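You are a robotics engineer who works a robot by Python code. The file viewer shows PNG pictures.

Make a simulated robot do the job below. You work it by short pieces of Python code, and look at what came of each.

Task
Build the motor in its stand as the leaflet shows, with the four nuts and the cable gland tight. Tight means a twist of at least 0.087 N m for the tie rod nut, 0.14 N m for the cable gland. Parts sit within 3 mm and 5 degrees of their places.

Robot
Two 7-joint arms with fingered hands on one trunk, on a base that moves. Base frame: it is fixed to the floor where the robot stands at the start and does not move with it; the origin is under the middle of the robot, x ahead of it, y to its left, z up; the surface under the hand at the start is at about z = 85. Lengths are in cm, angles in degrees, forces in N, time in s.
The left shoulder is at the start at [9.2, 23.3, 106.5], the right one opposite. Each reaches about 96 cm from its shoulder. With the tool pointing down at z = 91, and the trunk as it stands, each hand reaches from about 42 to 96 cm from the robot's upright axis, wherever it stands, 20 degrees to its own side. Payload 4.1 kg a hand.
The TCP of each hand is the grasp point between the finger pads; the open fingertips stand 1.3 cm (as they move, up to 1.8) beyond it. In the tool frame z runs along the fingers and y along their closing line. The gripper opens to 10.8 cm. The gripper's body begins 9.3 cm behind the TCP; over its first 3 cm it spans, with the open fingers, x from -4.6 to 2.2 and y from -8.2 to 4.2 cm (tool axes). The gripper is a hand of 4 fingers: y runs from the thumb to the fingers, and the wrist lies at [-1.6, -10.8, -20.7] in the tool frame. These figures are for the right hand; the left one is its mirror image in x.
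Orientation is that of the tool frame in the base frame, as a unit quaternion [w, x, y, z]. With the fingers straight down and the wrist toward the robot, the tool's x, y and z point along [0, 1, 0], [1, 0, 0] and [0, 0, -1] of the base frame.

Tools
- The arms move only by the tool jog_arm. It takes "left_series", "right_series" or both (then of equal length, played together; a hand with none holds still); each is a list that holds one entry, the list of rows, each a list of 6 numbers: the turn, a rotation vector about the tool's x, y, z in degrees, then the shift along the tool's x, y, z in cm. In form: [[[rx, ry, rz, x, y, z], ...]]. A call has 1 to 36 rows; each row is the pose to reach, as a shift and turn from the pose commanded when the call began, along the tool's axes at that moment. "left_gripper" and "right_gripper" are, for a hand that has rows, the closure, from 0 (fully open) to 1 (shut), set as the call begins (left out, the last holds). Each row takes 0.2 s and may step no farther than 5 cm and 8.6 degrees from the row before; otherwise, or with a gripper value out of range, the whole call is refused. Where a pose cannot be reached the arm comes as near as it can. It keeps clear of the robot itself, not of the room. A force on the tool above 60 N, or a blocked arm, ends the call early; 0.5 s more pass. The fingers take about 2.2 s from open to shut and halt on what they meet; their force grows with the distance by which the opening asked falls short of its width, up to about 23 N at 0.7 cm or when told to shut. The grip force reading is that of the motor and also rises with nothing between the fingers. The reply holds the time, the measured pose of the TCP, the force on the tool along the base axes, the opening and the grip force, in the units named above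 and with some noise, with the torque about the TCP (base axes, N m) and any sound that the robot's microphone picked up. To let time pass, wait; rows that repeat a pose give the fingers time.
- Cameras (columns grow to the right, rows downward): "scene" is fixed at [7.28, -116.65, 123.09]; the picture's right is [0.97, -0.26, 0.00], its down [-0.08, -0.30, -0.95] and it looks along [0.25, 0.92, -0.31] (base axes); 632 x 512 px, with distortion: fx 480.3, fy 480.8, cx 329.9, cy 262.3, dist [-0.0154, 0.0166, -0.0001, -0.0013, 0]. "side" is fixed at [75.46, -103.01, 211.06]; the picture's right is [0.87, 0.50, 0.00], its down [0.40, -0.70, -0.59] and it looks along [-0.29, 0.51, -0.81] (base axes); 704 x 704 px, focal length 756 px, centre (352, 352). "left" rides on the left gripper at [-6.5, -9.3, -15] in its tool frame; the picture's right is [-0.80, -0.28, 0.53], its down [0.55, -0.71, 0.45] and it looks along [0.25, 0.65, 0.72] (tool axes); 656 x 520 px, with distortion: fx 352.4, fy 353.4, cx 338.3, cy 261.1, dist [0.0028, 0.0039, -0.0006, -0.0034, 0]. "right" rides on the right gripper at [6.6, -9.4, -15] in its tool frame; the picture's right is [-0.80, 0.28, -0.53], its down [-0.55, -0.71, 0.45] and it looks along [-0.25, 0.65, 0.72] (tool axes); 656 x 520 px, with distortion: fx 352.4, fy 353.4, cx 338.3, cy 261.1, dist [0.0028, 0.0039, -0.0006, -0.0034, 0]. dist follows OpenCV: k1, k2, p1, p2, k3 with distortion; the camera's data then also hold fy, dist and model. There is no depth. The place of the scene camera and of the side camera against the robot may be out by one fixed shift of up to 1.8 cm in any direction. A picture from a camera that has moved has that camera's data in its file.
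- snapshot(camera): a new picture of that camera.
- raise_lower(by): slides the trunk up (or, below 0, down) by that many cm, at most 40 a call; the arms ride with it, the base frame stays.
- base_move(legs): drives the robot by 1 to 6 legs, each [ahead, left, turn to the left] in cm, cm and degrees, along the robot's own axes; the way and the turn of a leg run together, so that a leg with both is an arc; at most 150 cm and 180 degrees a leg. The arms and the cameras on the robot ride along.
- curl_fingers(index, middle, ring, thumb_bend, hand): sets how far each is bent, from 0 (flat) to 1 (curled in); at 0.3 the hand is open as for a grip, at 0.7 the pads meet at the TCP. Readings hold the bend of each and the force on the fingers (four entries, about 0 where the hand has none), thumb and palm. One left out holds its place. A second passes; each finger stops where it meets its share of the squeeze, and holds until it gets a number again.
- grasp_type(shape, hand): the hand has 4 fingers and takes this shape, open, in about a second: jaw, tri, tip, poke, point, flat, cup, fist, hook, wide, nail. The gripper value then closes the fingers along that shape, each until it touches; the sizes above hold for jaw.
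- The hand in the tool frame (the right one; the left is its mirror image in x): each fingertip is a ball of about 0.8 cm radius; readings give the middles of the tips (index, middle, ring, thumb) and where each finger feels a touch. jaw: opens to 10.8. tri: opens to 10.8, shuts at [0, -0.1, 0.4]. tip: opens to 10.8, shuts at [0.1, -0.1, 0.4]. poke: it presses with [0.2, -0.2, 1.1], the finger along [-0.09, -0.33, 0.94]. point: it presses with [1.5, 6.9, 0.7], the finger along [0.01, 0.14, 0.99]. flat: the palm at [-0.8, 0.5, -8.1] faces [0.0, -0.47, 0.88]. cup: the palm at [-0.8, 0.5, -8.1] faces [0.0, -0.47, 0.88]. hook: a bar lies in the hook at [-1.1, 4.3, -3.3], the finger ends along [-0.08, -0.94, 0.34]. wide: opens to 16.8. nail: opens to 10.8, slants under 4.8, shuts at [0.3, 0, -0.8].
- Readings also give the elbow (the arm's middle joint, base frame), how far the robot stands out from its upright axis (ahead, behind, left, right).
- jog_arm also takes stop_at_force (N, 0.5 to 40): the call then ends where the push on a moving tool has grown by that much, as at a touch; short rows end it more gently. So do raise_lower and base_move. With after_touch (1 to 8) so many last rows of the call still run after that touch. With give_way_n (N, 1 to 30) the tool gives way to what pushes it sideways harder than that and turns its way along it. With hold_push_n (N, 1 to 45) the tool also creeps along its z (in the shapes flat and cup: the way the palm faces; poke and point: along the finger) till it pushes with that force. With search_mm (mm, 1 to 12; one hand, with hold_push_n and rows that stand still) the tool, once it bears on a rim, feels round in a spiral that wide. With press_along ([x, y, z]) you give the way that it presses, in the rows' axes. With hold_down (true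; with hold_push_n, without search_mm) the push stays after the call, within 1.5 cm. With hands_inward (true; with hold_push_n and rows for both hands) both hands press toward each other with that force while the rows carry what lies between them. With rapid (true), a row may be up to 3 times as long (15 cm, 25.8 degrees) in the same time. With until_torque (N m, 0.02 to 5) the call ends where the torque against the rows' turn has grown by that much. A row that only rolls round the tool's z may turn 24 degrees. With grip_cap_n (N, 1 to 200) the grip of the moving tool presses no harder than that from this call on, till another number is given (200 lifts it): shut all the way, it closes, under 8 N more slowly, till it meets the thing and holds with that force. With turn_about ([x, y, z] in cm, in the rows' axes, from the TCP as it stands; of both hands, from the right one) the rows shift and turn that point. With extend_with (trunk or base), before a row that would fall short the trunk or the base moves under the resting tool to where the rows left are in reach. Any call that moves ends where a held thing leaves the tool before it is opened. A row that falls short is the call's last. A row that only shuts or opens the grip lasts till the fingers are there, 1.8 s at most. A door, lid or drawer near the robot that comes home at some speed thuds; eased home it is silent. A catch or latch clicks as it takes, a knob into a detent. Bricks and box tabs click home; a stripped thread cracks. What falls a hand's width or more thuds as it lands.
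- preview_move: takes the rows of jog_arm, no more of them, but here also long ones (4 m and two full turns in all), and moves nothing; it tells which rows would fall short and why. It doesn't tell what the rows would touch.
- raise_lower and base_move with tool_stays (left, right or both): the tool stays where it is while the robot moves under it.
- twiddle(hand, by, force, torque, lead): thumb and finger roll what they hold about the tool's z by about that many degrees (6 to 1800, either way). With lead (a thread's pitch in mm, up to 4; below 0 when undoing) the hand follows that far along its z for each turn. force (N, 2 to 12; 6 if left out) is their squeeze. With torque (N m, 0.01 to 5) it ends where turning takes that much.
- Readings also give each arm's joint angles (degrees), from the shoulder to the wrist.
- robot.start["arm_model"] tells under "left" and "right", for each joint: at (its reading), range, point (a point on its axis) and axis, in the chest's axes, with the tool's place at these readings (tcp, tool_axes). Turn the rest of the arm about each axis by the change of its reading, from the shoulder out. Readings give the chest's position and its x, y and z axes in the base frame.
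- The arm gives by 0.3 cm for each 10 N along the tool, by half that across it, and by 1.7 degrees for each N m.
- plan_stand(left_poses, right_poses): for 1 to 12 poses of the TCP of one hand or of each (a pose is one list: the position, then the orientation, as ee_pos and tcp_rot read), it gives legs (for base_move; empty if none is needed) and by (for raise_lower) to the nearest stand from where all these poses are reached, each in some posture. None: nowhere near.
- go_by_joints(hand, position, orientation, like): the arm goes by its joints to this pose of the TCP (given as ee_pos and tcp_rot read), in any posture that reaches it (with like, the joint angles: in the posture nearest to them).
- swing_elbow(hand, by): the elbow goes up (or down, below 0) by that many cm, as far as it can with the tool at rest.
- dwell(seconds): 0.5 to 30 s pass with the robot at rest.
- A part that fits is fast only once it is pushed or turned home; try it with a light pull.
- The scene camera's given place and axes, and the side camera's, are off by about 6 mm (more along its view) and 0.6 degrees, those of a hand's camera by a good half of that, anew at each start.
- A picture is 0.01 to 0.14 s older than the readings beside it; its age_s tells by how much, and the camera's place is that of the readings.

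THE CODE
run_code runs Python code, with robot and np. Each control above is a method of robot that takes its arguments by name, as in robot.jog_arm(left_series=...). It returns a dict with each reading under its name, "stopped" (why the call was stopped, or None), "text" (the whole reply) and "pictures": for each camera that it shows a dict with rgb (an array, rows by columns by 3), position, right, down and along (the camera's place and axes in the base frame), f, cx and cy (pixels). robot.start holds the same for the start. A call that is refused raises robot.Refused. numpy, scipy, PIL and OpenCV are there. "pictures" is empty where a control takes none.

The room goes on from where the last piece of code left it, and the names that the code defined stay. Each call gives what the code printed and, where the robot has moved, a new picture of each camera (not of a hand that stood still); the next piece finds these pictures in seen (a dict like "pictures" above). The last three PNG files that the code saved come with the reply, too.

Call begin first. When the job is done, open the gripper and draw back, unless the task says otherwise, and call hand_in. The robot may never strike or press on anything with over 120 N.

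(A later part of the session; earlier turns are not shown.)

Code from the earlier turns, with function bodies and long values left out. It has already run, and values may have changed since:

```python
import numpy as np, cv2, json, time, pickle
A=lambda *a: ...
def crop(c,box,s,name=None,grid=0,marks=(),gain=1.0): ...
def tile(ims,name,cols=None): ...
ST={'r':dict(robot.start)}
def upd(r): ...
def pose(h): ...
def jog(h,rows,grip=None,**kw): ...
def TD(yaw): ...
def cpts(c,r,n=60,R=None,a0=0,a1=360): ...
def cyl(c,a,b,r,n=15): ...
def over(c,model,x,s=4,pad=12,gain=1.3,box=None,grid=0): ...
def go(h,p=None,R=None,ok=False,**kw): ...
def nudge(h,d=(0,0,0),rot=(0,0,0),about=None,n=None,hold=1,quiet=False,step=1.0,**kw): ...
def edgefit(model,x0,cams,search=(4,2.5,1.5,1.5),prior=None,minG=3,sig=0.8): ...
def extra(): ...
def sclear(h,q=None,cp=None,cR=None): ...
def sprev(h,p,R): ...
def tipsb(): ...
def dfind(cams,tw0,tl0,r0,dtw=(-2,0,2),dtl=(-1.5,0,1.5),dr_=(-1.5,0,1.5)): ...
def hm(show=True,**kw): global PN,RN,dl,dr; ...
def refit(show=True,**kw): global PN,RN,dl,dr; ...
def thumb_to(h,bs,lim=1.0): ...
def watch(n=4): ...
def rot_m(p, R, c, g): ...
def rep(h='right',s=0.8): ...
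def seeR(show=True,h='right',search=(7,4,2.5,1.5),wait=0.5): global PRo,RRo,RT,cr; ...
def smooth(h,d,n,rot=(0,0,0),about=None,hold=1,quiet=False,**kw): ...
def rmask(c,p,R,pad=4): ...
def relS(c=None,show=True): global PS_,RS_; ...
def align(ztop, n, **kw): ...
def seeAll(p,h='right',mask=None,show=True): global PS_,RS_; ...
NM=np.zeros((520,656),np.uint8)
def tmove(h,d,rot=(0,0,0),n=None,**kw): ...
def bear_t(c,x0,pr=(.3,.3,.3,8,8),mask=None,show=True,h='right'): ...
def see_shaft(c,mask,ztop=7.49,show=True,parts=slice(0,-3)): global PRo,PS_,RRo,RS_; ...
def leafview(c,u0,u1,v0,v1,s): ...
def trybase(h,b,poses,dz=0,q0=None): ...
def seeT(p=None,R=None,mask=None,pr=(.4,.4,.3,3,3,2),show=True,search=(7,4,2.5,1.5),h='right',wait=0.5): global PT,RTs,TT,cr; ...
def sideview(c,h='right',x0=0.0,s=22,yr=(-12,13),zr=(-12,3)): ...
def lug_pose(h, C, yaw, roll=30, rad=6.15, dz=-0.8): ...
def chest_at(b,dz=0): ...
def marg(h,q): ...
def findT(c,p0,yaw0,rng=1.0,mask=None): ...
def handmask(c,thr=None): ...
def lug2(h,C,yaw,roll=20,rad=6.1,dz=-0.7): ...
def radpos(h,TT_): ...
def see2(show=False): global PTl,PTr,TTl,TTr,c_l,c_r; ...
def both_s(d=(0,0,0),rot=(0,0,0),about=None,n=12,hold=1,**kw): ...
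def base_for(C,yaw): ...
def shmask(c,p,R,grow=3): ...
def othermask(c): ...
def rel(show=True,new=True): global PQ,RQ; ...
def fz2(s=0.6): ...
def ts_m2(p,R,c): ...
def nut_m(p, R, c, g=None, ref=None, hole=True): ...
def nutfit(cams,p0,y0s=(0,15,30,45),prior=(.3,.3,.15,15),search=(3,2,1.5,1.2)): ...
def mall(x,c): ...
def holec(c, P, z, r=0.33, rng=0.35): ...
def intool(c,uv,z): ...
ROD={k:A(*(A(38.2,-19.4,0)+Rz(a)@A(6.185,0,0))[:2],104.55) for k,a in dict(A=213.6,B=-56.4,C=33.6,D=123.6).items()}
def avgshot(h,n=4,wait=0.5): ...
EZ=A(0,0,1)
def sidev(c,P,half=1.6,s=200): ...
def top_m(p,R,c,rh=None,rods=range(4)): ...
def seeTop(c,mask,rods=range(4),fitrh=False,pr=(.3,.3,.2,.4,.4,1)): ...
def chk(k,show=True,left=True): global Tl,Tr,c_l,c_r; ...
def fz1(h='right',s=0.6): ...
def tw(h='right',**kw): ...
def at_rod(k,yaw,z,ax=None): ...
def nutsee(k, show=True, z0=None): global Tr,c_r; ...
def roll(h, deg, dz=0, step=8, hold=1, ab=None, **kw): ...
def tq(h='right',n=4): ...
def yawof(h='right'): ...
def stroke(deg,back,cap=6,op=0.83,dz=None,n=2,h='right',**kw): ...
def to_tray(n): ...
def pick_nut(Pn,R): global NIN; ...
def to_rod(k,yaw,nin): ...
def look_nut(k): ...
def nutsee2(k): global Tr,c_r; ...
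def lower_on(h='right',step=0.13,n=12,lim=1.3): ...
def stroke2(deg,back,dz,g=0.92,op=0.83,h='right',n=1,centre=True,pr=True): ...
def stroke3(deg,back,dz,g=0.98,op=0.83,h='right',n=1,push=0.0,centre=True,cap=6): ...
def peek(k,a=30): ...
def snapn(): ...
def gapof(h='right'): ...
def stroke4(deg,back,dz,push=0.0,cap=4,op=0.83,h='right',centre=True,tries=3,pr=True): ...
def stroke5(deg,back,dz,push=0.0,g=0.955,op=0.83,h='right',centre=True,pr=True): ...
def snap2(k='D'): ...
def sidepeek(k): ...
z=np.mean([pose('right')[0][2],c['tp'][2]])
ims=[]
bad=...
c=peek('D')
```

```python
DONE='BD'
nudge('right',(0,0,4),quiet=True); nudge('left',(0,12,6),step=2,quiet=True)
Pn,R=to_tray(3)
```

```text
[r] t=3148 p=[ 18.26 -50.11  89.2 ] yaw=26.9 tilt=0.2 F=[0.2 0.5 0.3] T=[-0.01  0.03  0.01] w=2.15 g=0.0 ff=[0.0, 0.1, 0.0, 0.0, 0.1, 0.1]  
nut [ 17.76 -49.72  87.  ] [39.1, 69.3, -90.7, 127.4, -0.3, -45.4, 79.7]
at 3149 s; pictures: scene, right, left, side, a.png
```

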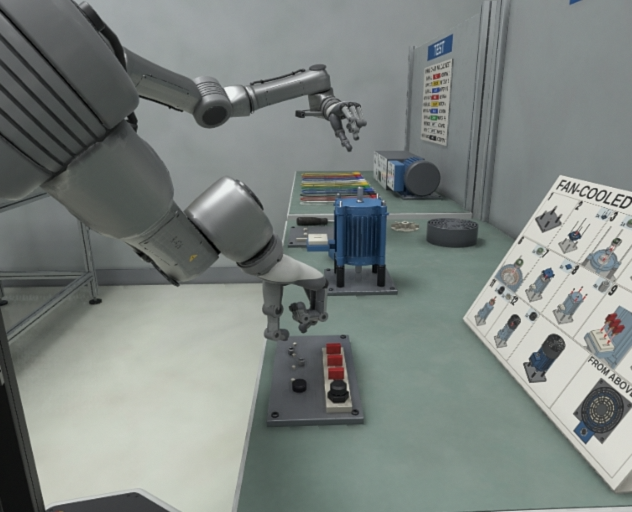

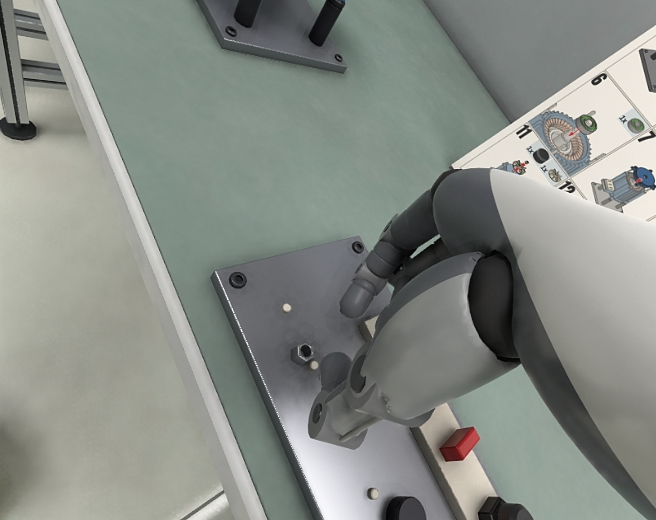

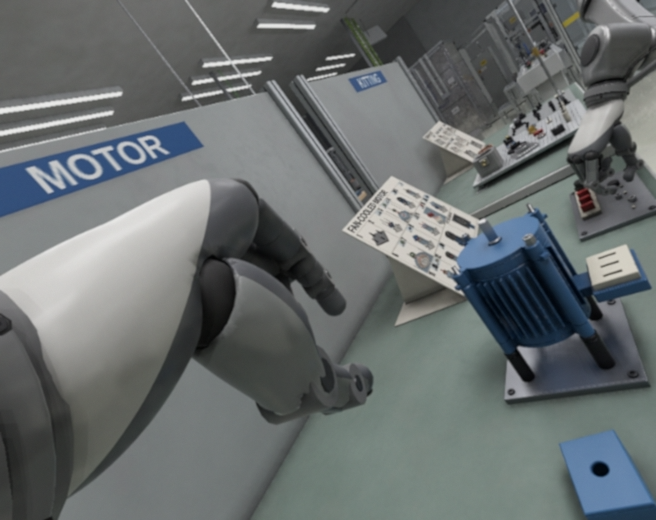

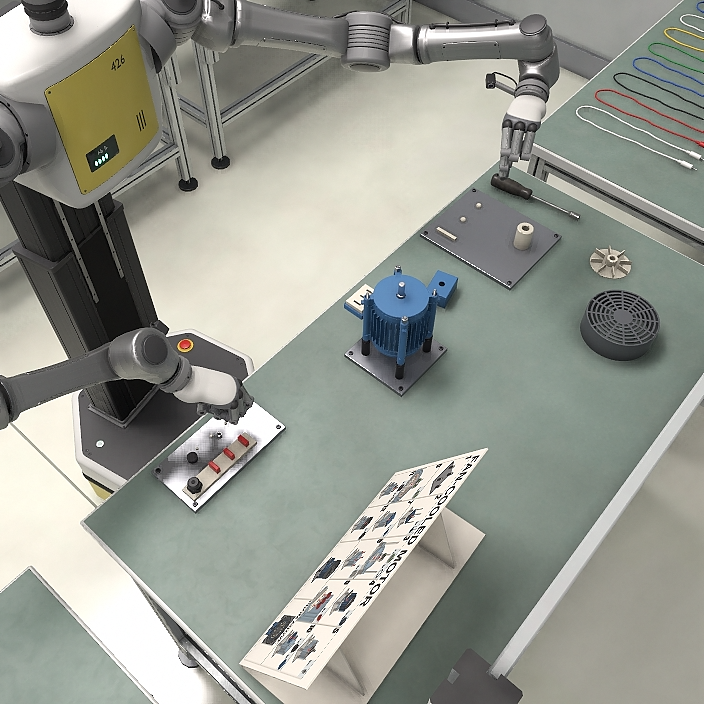

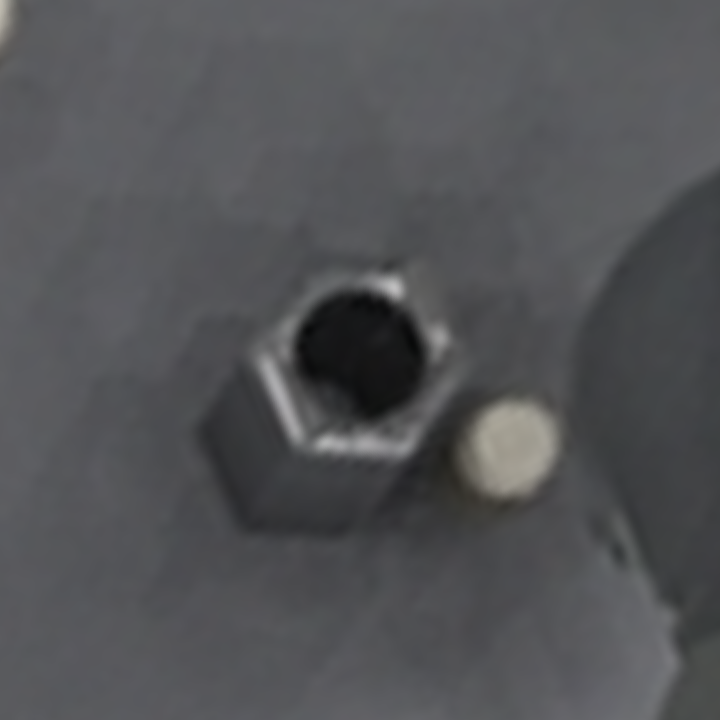

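```python
pick_nut(Pn,R)
for y in (94,124,154,184): sprev('right',*at_rod('A',y,103.6))
```

```text
in tool [ 0.3   0.02 -0.49]
   p [ 17.92 -49.84  86.25] F [0.15 0.51 3.9 ] ff [4.2, 0.0] w 2.11 tips [0.16, 1.81, -0.74] [-0.01, -1.88, -0.91] 
  F [0.38, 0.36, 4.14] T [ 0.04 -0.02 -0.01] w 0.77 g 5.1 ff [6.5, 0.0, 0.1, 0.1, 5.7, 0.0] 
     tips [[0.28, 1.15, -0.73], [-1.0, -0.3, -6.07], [-2.7, -0.61, -6.93], [0.25, -1.16, -0.93]] touch [[0.36, 0.71, -0.54], None, None, [0.34, -0.54, -0.61]]
  F [0.11, -0.17, 0.1] T [-0.08  0.   -0.01] w 0.7 g 4.7 ff [3.8, 0.0, 0.1, 0.0, 3.8, 0.0] 
     tips [[0.31, 1.16, -0.82], [-1.0, -0.3, -6.07], [-2.7, -0.61, -6.93], [0.25, -1.16, -0.93]] touch [[0.34, 0.61, -0.81], None, None, [0.19, -0.41, -0.85]]
   right q [ 111.   23. -144.   91.   45.   27.   53.] e0.00 {'rotor': 56.3, 'rods': 12.8, 'leaf': 30.3, 'lid': 36.0, 'bench': 30.5}
   right q [ 106.   18. -144.   70.   20.   54.   53.] e0.00 {'rotor': 53.8, 'rods': 11.4, 'leaf': 24.8, 'lid': 34.7, 'bench': 30.5}
   right q [ 101.   10. -144.   49.    7.   78.   40.] e0.00 {'rotor': 50.5, 'rods': 9.9, 'leaf': 23.4, 'lid': 32.6, 'bench': 30.5}
   right q [  97.    2. -144.   30.   -6.   98.   20.] e0.00 {'rotor': 47.2, 'rods': 9.0, 'leaf': 26.2, 'lid': 30.6, 'bench': 30.5}
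at 3160 s; pictures: scene, right, side, b.png
```

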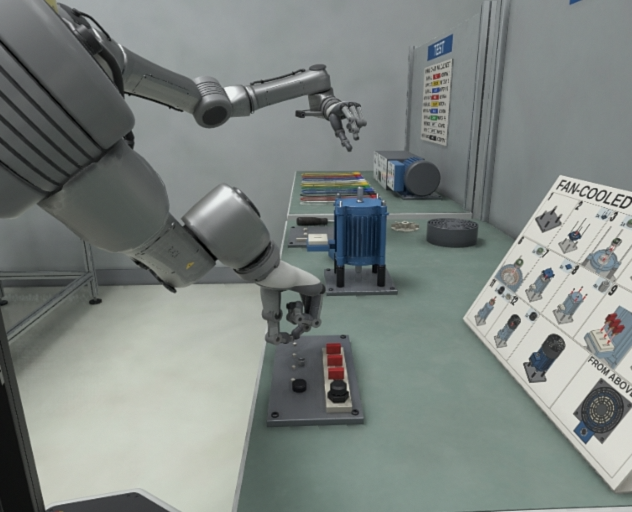

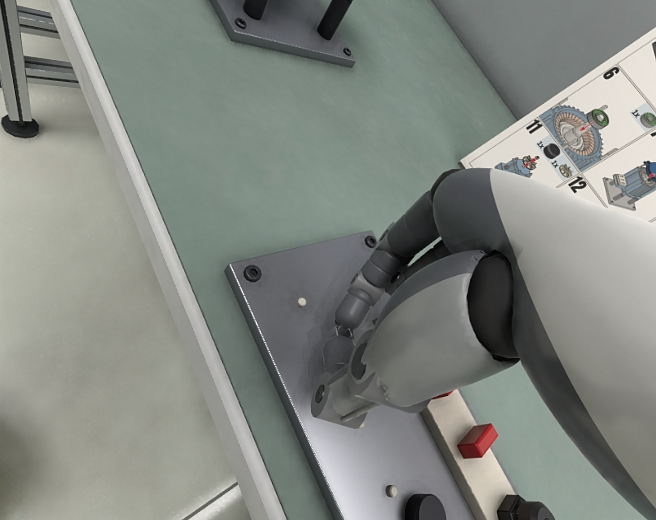

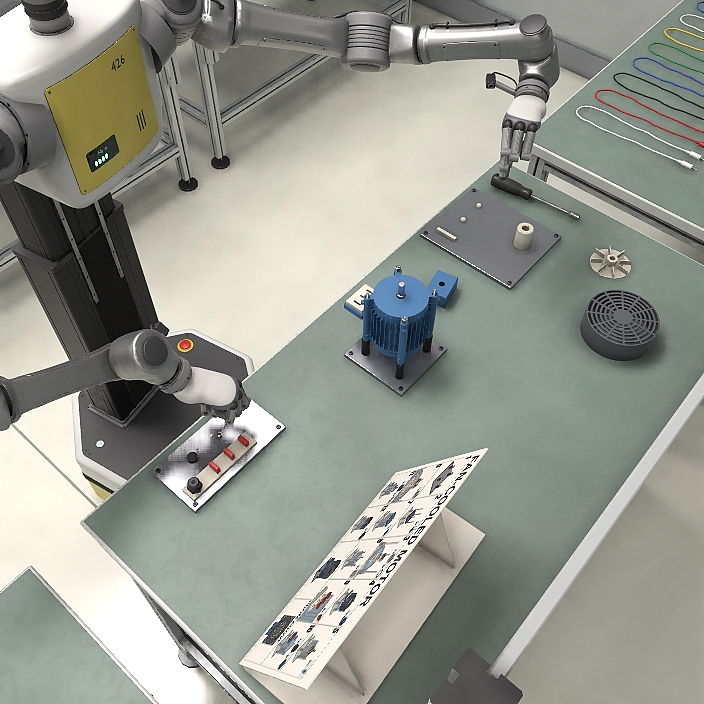

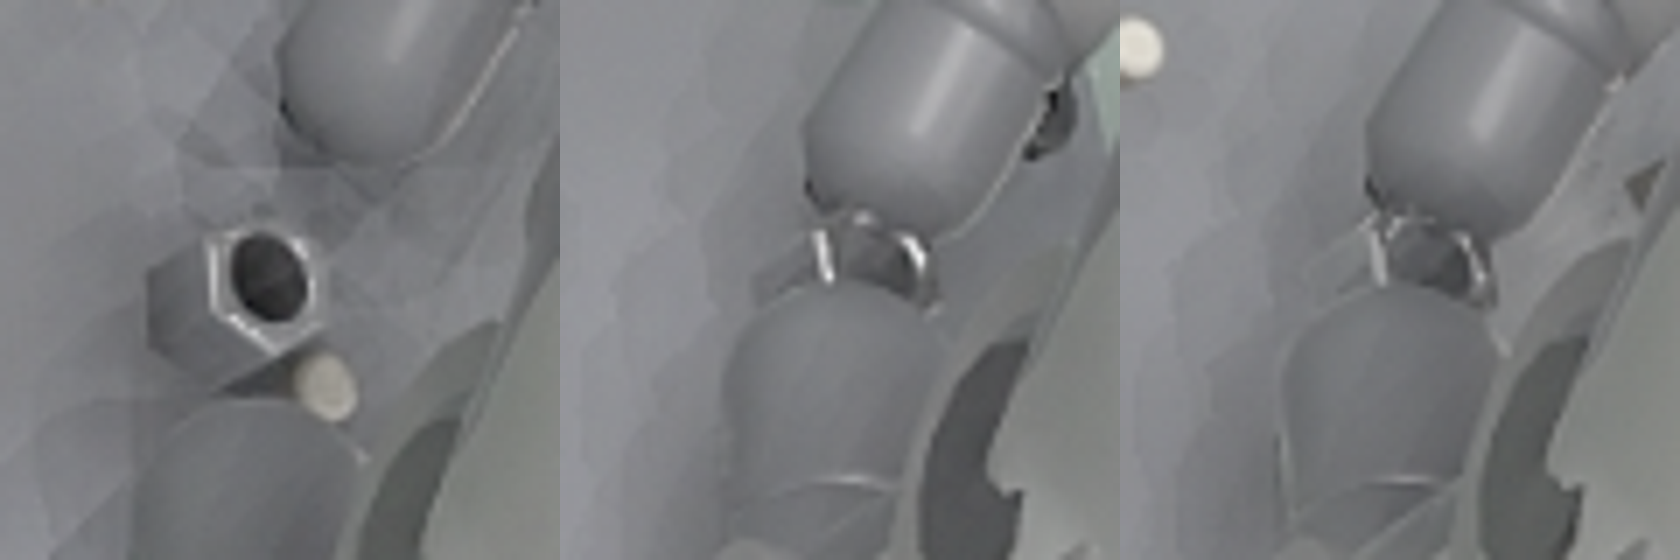

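```python
def to_rod(k,yaw,nin,sw=-8):
    R=TD(yaw); p=ROD[k]-R@A(nin[0],nin[1],-0.05); p0=pose('right')[0]
    go('right',A(p0[0]+2,p0[1]+1,100),TD(20),step=2,quiet=True); go('right',A(30,-34,110),TD(20),step=2,quiet=True)
    if sw: upd(robot.swing_elbow(hand='right',by=sw))
    print(ST['r']['right_joint angles'],ST['r']['right_elbow'])
    go('right',A(p[0],p[1],110.5),R,step=2,quiet=True); go('right',p+A(0,0,2.0),R,step=1.5,quiet=True); go('right',p+A(0,0,0.9),R,step=0.5); rep()
    print(sclear('right'),ST['r']['right_joint angles'])
to_rod('A',94,(0.25,0.04),sw=-12); c,t=look_nut('A')
```

```text
[56.0, 43.6, -59.9, 128.6, 37.8, -86.8, 67.2] [10.79, -71.55, 122.16]
[r] t=3173 p=[ 33.25 -22.9  105.56] yaw=94.5 tilt=0.2 F=[0.1 0.4 0.2] T=[ 0.04  0.   -0.01] w=0.52 g=5.0 ff=[4.4, 0.0, 0.0, 0.0, 4.4, 0.0]  
  F [-0.14, 0.02, 0.17] T [ 0.03  0.01 -0.01] w 0.57 g 4.9 ff [4.6, 0.1, 0.1, 0.0, 4.6, 0.1] 
     tips [[0.31, 1.16, -0.82], [-1.0, -0.3, -6.07], [-2.7, -0.61, -6.93], [0.22, -1.11, -0.89]] touch [[0.3, 0.63, -0.78], None, None, [0.27, -0.41, -0.79]]
{'rotor': 57.4, 'rods': 14.7, 'leaf': 30.2, 'lid': 37.8, 'bench': 30.4} [67.8, 32.8, -62.3, 96.9, 89.0, -61.7, -24.1]
  top [ 38.18 -19.28 103.37] [ 0.    0.02 -0.32  0.  ] used 22/108 med 0.80px in 0.41
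rod in tool [0.07 0.48 0.95] pinch mid [ 0.26  0.02 -0.86]
at 3174 s; pictures: scene, right, side, b.png, a.png
```

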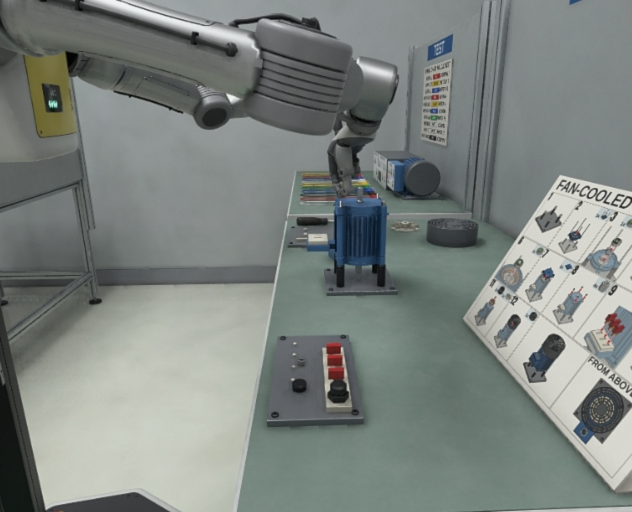

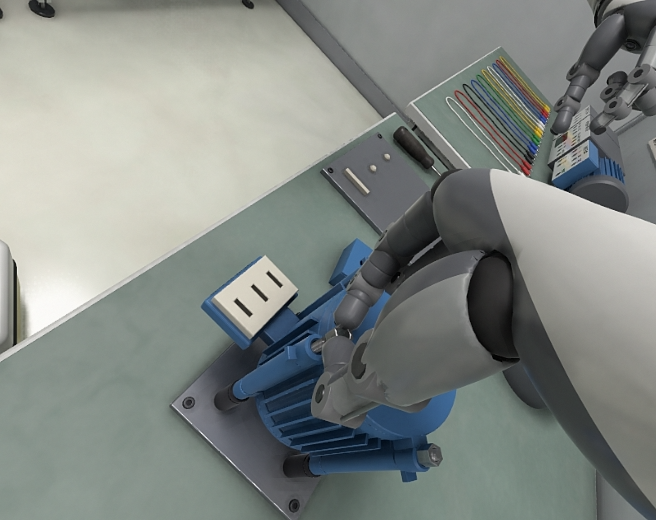

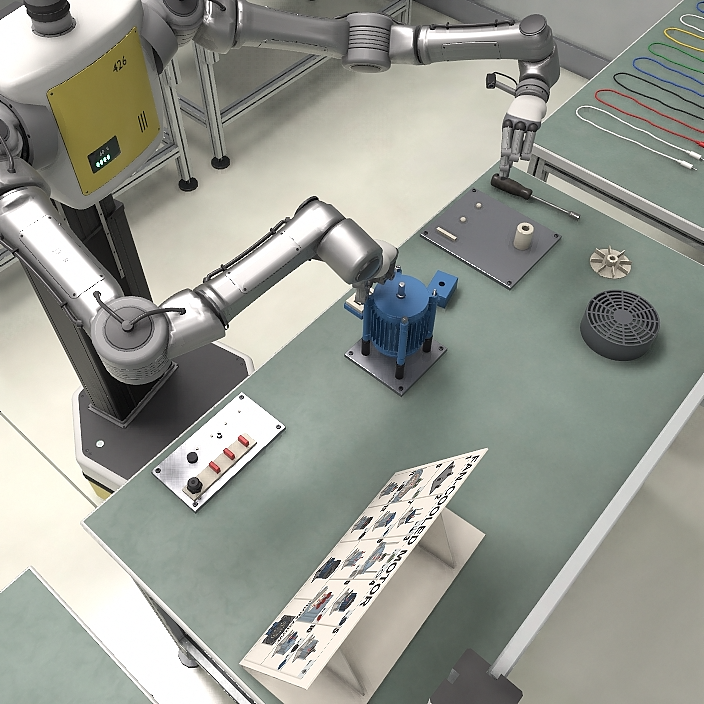

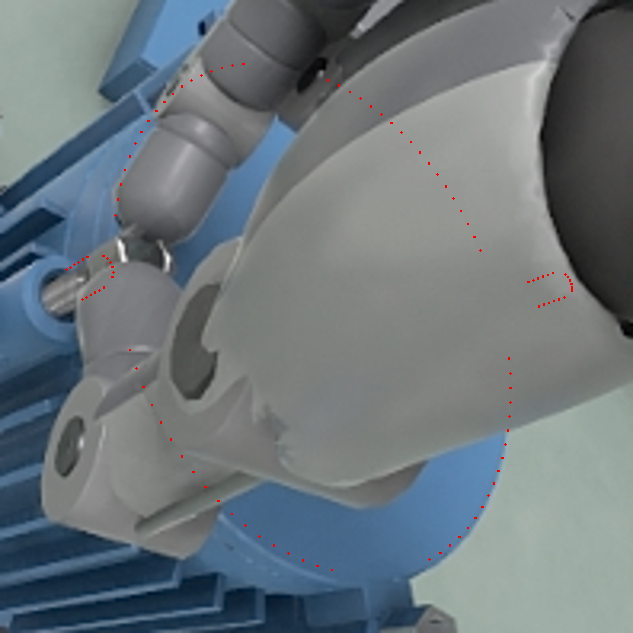

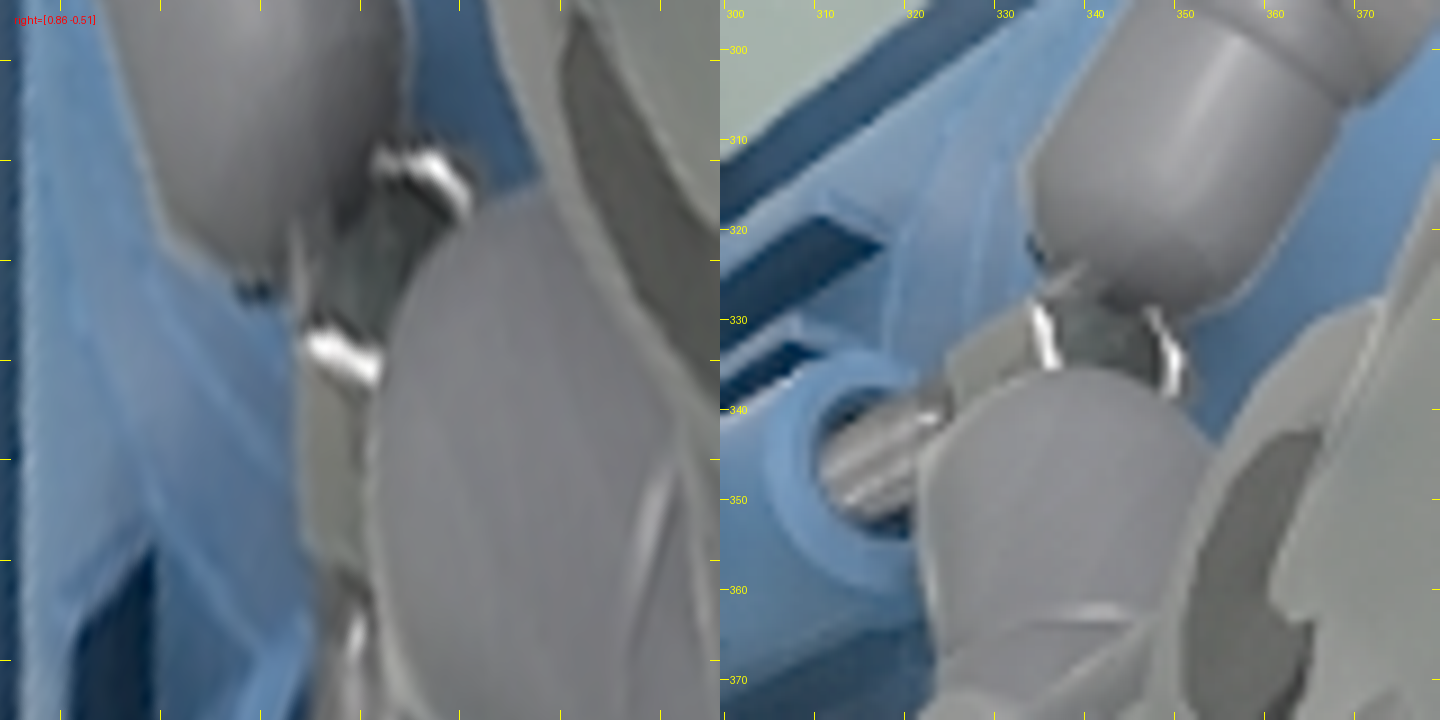

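```python
nt=intool(c,(343.0,333.2),-0.97); print(nt.round(2))
tmove('right',(-1.0,0,0),n=2,quiet=True)
def rod_m(P,c,rh=1.15):
    # P: centre of the rod's top
    v=c['vpos']-P; a=np.degrees(np.arctan2(v[1],v[0])); L=P-EZ*rh
    return cyl(c,L+EZ*0.2,P-EZ*0.15,0.29,6)+[cpts(P-EZ*0.03,0.25,6,None,a+125,a+245),cpts(L-EZ*0.06,0.42,10,None,a-100,a+100)]
def seerod(k,z=104.52,mask=None):
    c=avgshot('right',2); c['mask']=NM if mask is None else mask; best=None
    for d in ((0,0),(.2,0),(-.2,0),(0,.2),(0,-.2)):
        P0=A(ROD[k][0]+d[0],ROD[k][1]+d[1],z); m=lambda x,cc:rod_m(P0+A(x[0],x[1],0),cc)
        x,inf=edgefit(m,np.zeros(2),[c],search=(3,2,1.5),prior=[.3,.3]); sc=int(inf.split()[1].split('/')[0])*float(inf.split()[-1])
        if best is None or sc>best[0]: best=(sc,P0+A(x[0],x[1],0),inf)
    P=best[1]; t=(P-c['tp'])@c['tR']; print('rod',P.round(2),'in tool',t.round(2),best[2],c['tp'].round(2))
    over(c,lambda x,cc:rod_m(P,cc),None,12,pad=14,grid=10).save('a.png'); return c,t
c,t=seerod('A')
```

```text
[ 0.26 -0.06 -0.97]
rod [ 33.02 -22.89 104.52] in tool [1.15 0.31 0.93] used 27/28 med 0.20px in 0.89 [ 34.19 -23.11 105.45]
at 3176 s; pictures: scene, right, side, a.png
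```

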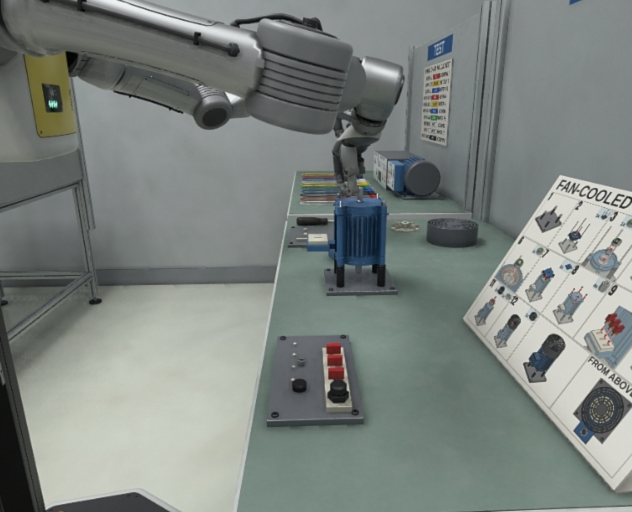

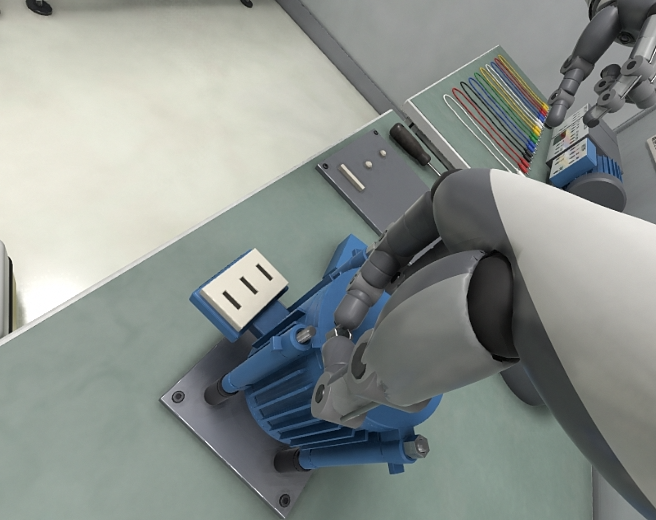

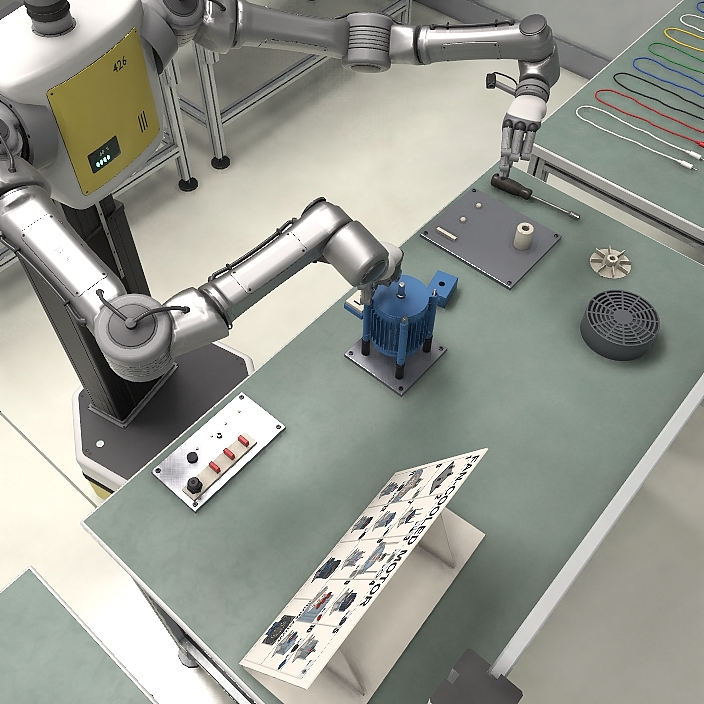

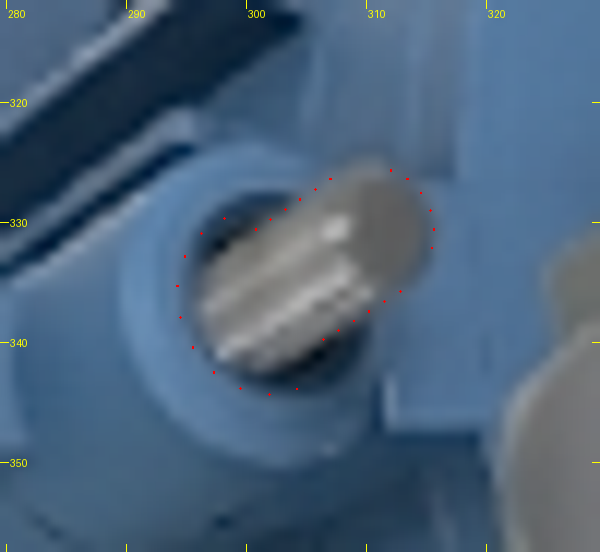

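```python
tmove('right',(t[0]-0.26,t[1]+0.02,0.0),n=3,quiet=True); tmove('right',(0,0,0.55),n=3)
lower_on()
c=avgshot('right',2); tile([sidev(c,ROD['A']+A(0,0,0),1.8),crop(c,(300,295,380,375),9,gain=1.6,grid=10)],'a.png')
```

```text
[r] t=3178 p=[ 33.23 -22.66 105.11] yaw=94.5 tilt=0.2 F=[0.  0.  0.4] T=[0.   0.   0.03] w=0.56 g=5.5 ff=[4.2, 0.0, 0.0, 0.0, 4.2, 0.0]  
   p [ 33.31 -22.56 104.75] F [-0.16 -0.18 -0.23] ff [4.6, 4.6] w 0.59 tips [0.31, 1.16, -0.82] [0.25, -1.15, -0.87] 
   p [ 33.23 -22.74 104.65] F [ 0.   -0.19 -0.1 ] ff [4.5, 4.5] w 0.59 tips [0.31, 1.16, -0.82] [0.25, -1.15, -0.87] 
   p [ 33.24 -22.66 104.6 ] F [-0.08  0.1  -0.42] ff [4.3, 4.4] w 0.7 tips [0.31, 1.07, -0.76] [0.25, -1.15, -0.87] 
   p [ 33.35 -22.71 104.38] F [ 0.76 -0.78 -0.32] ff [1.7, 2.5] w 0.37 tips [0.27, 1.03, -0.78] [0.2, -0.98, -0.95] 
   p [ 33.34 -22.68 104.35] F [ 1.97 -1.74  1.87] ff [3.7, 5.3] w 0.39 tips [0.26, 1.0, -0.79] [0.2, -0.98, -0.95]
at 3187 s; pictures: scene, right, side, a.png
```

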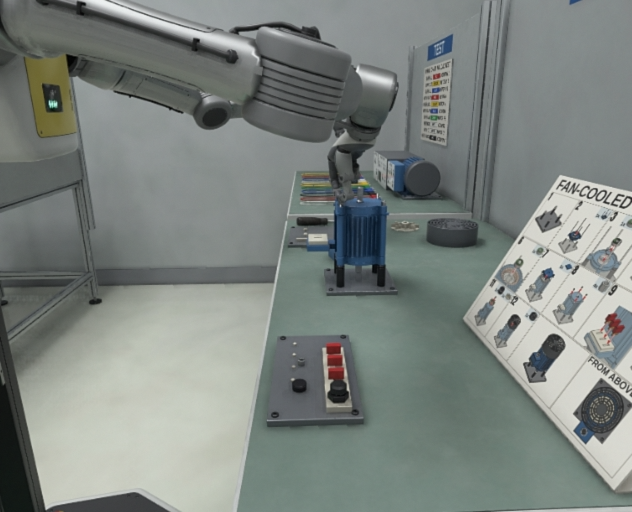

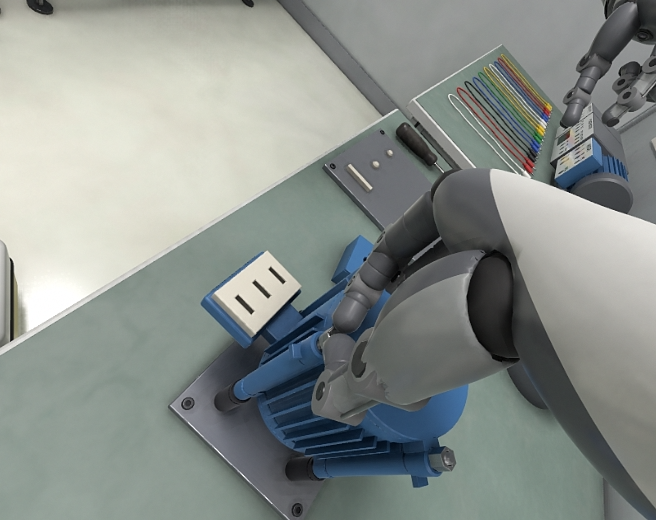

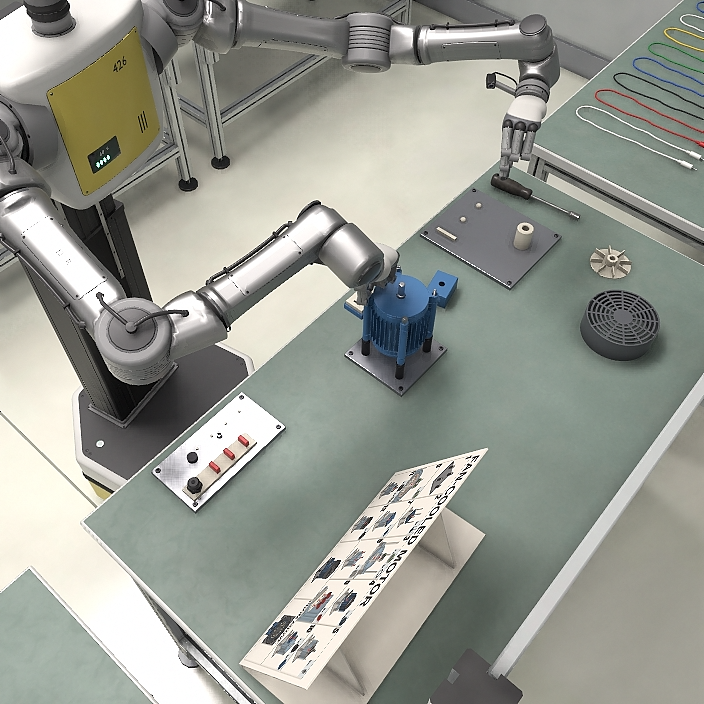

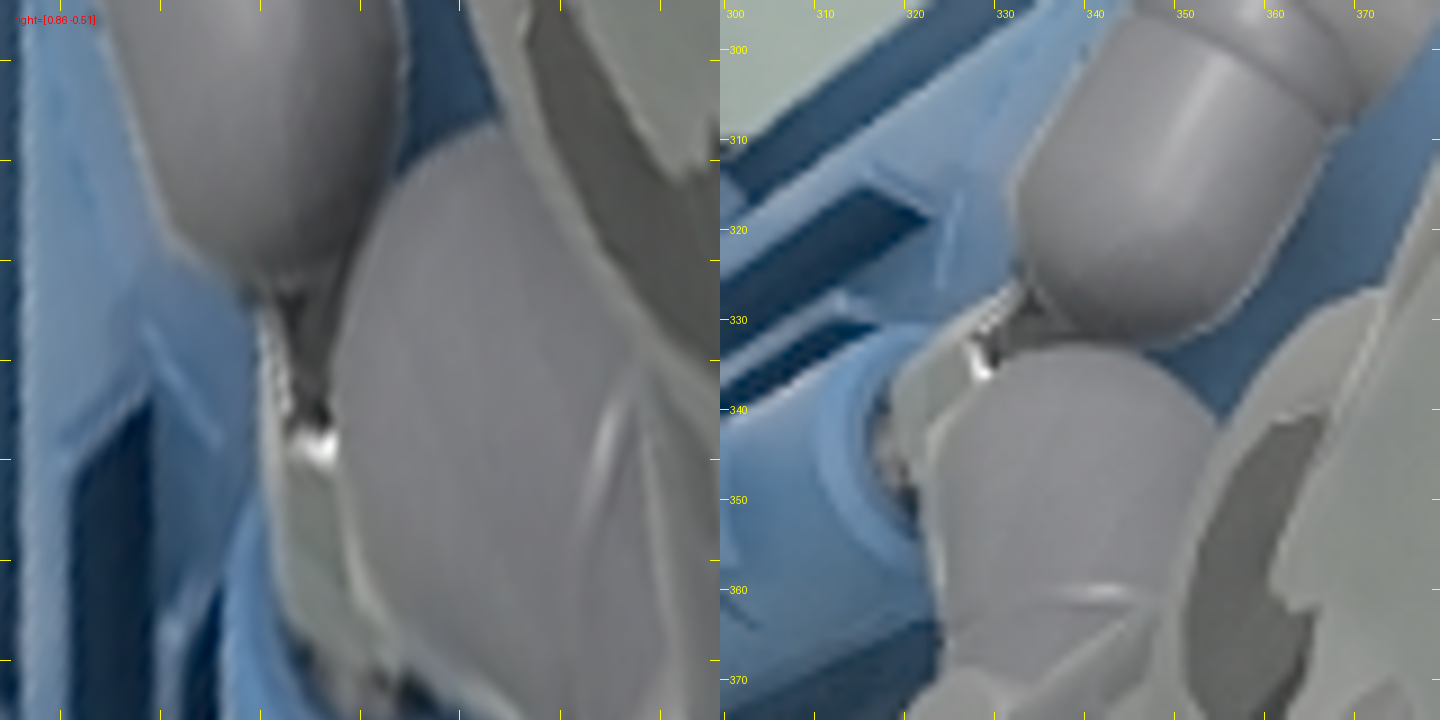

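```python
jog('right',[[0]*6]*4,grip=0.8); rep()
c=avgshot('right',2); tile([sidev(c,ROD['A']+A(0,0,-0.3),1.8),crop(c,(300,295,380,375),9,gain=1.6,grid=10)],'a.png')
```

```text
F [-0.08, -0.01, 0.05] T [ 0.02 -0.02 -0.01] w 2.17 g 0.0 ff [0.0, 0.0, 0.1, 0.0, 0.0, 0.0] 
     tips [[0.19, 1.75, -0.78], [-0.87, -0.44, -5.08], [-2.69, -0.74, -6.0], [0.0, -1.93, -0.9]] touch None
at 3190 s; pictures: scene, right, side, a.png
```

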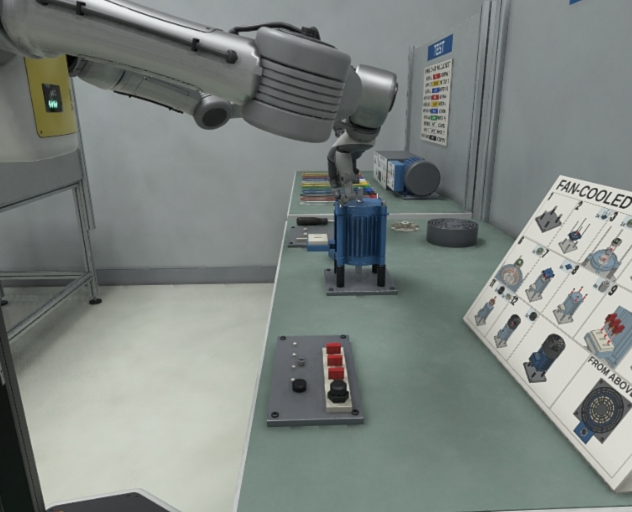

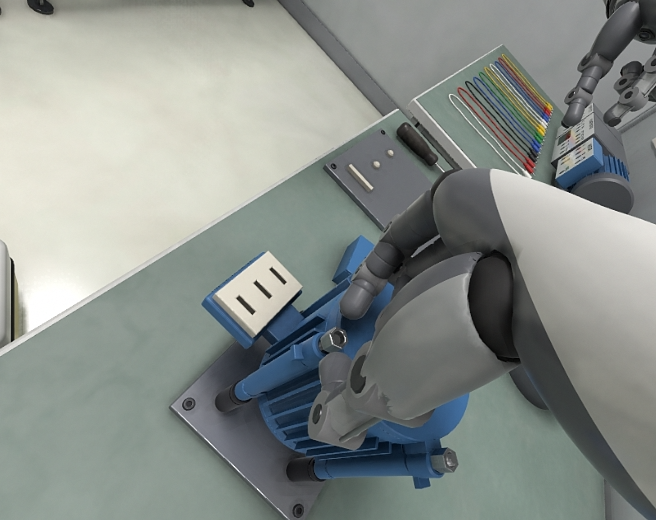

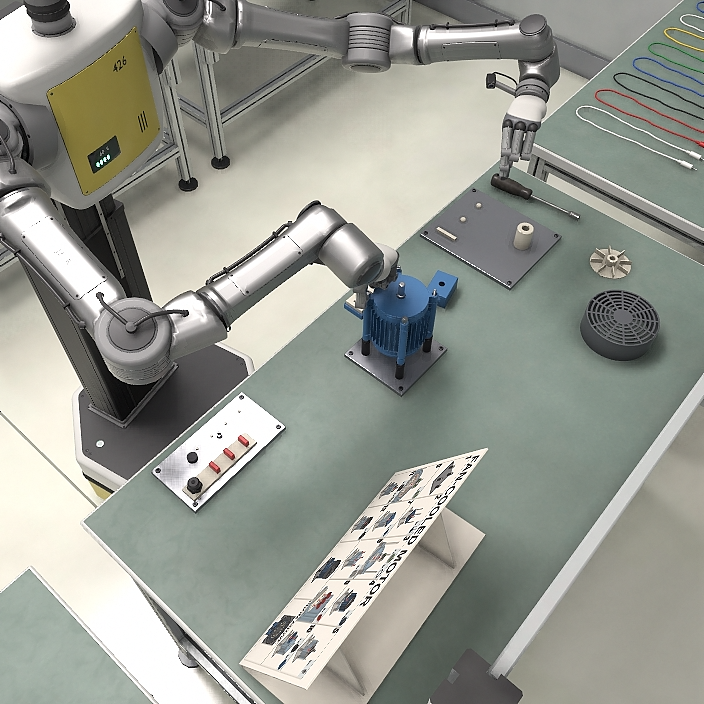

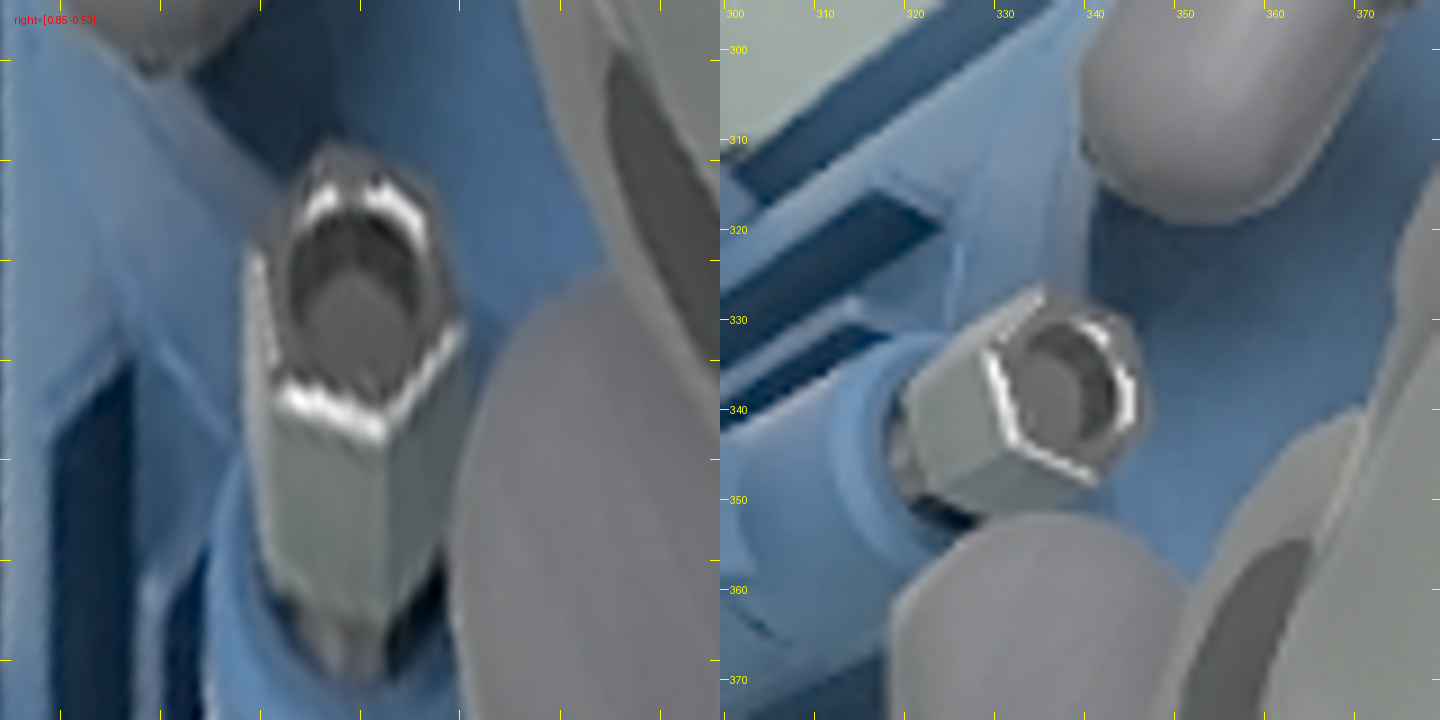

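```python
t=intool(c,(338,337.5),c['tp'][2]-104.75); print(t.round(2),c['tp'].round(2))
tmove('right',(t[0]-0.2,t[1]+0.03,c['tp'][2]-103.62),n=3,quiet=True); jog('right',[[0]*6]*2,grip=0.83); roll('right',-10)
def stroke6(deg,back,dz,push=0.0,cap=5,op=0.83,h='right',centre=True):
    jog(h,[[0]*6]*4,grip=1.0,grip_cap_n=cap); r=upd(robot.dwell(seconds=0.5)); g0=gapof(h); ff0=r[h+'_finger forces'][::4]; f0=A(r[h+'_mean force'])
    if np.linalg.norm(f0)>6: jog(h,[[0]*6]*3,grip=op); print('  closing force',f0,round(g0,2)); return dict(ok=False)
    if push: jog(h,[[0,0,0,0,0,push]])
    roll(h,deg,dz); r=upd(robot.dwell(seconds=0.5)); f=A(r[h+'_mean force']); T=r[h+'_torque'][2]; gap=gapof(h); ff=r[h+'_finger forces'][::4]
    print('  F0',f0.round(1),ff0,'%.2f'%g0,'| yaw %.0f z %.2f'%(yawof(h),pose(h)[0][2]),'Tz %.2f'%T,'F',f.round(1),ff,'gap %.2f'%gap,extra())
    jog(h,[[0]*6]*2,grip=op)
    fm=(f0+f)/2; d=A(fm[0],fm[1],0)*0.05*centre
    if np.linalg.norm(d)<0.04: d*=0
    d=np.clip(d,-0.1,0.1)+A(0,0,push)
    if np.linalg.norm(d)>0: nudge(h,d,quiet=True,hold=0)
    if back:
        r=roll(h,-back,0,step=12)
        if r['stopped'] or 'reach' in r['text']: print(r['text'][-300:]); return dict(ok=False)
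    return dict(f0=f0,f=f,gap=gap,T=T,ff=ff,ok=np.linalg.norm(f)<6)
s=stroke6(10,60,0,push=0.08); print(ST['r']['right_joint angles'],sclear('right'))
for i in range(6):
    if not s['ok']: break
    s=stroke6(60,60,0.012,push=0.06)
c=peek('A')
```

```text
[ 0.22 -0.11 -0.48] [ 33.18 -22.8  104.27]
  F0 [-0.1  1.2  0.1] [5.5, 4.7] 2.16 | yaw 94 z 103.89 Tz -0.04 F [-0.5  1.   6.8] [0.0, 0.1] gap 1.99 
[75.5, 15.1, -59.6, 63.2, 108.2, -97.3, -91.8] {'rotor': 50.5, 'rods': 10.2, 'leaf': 27.5, 'lid': 32.8, 'bench': 30.9}
at 3205 s; pictures: scene, right, side, a.png
```

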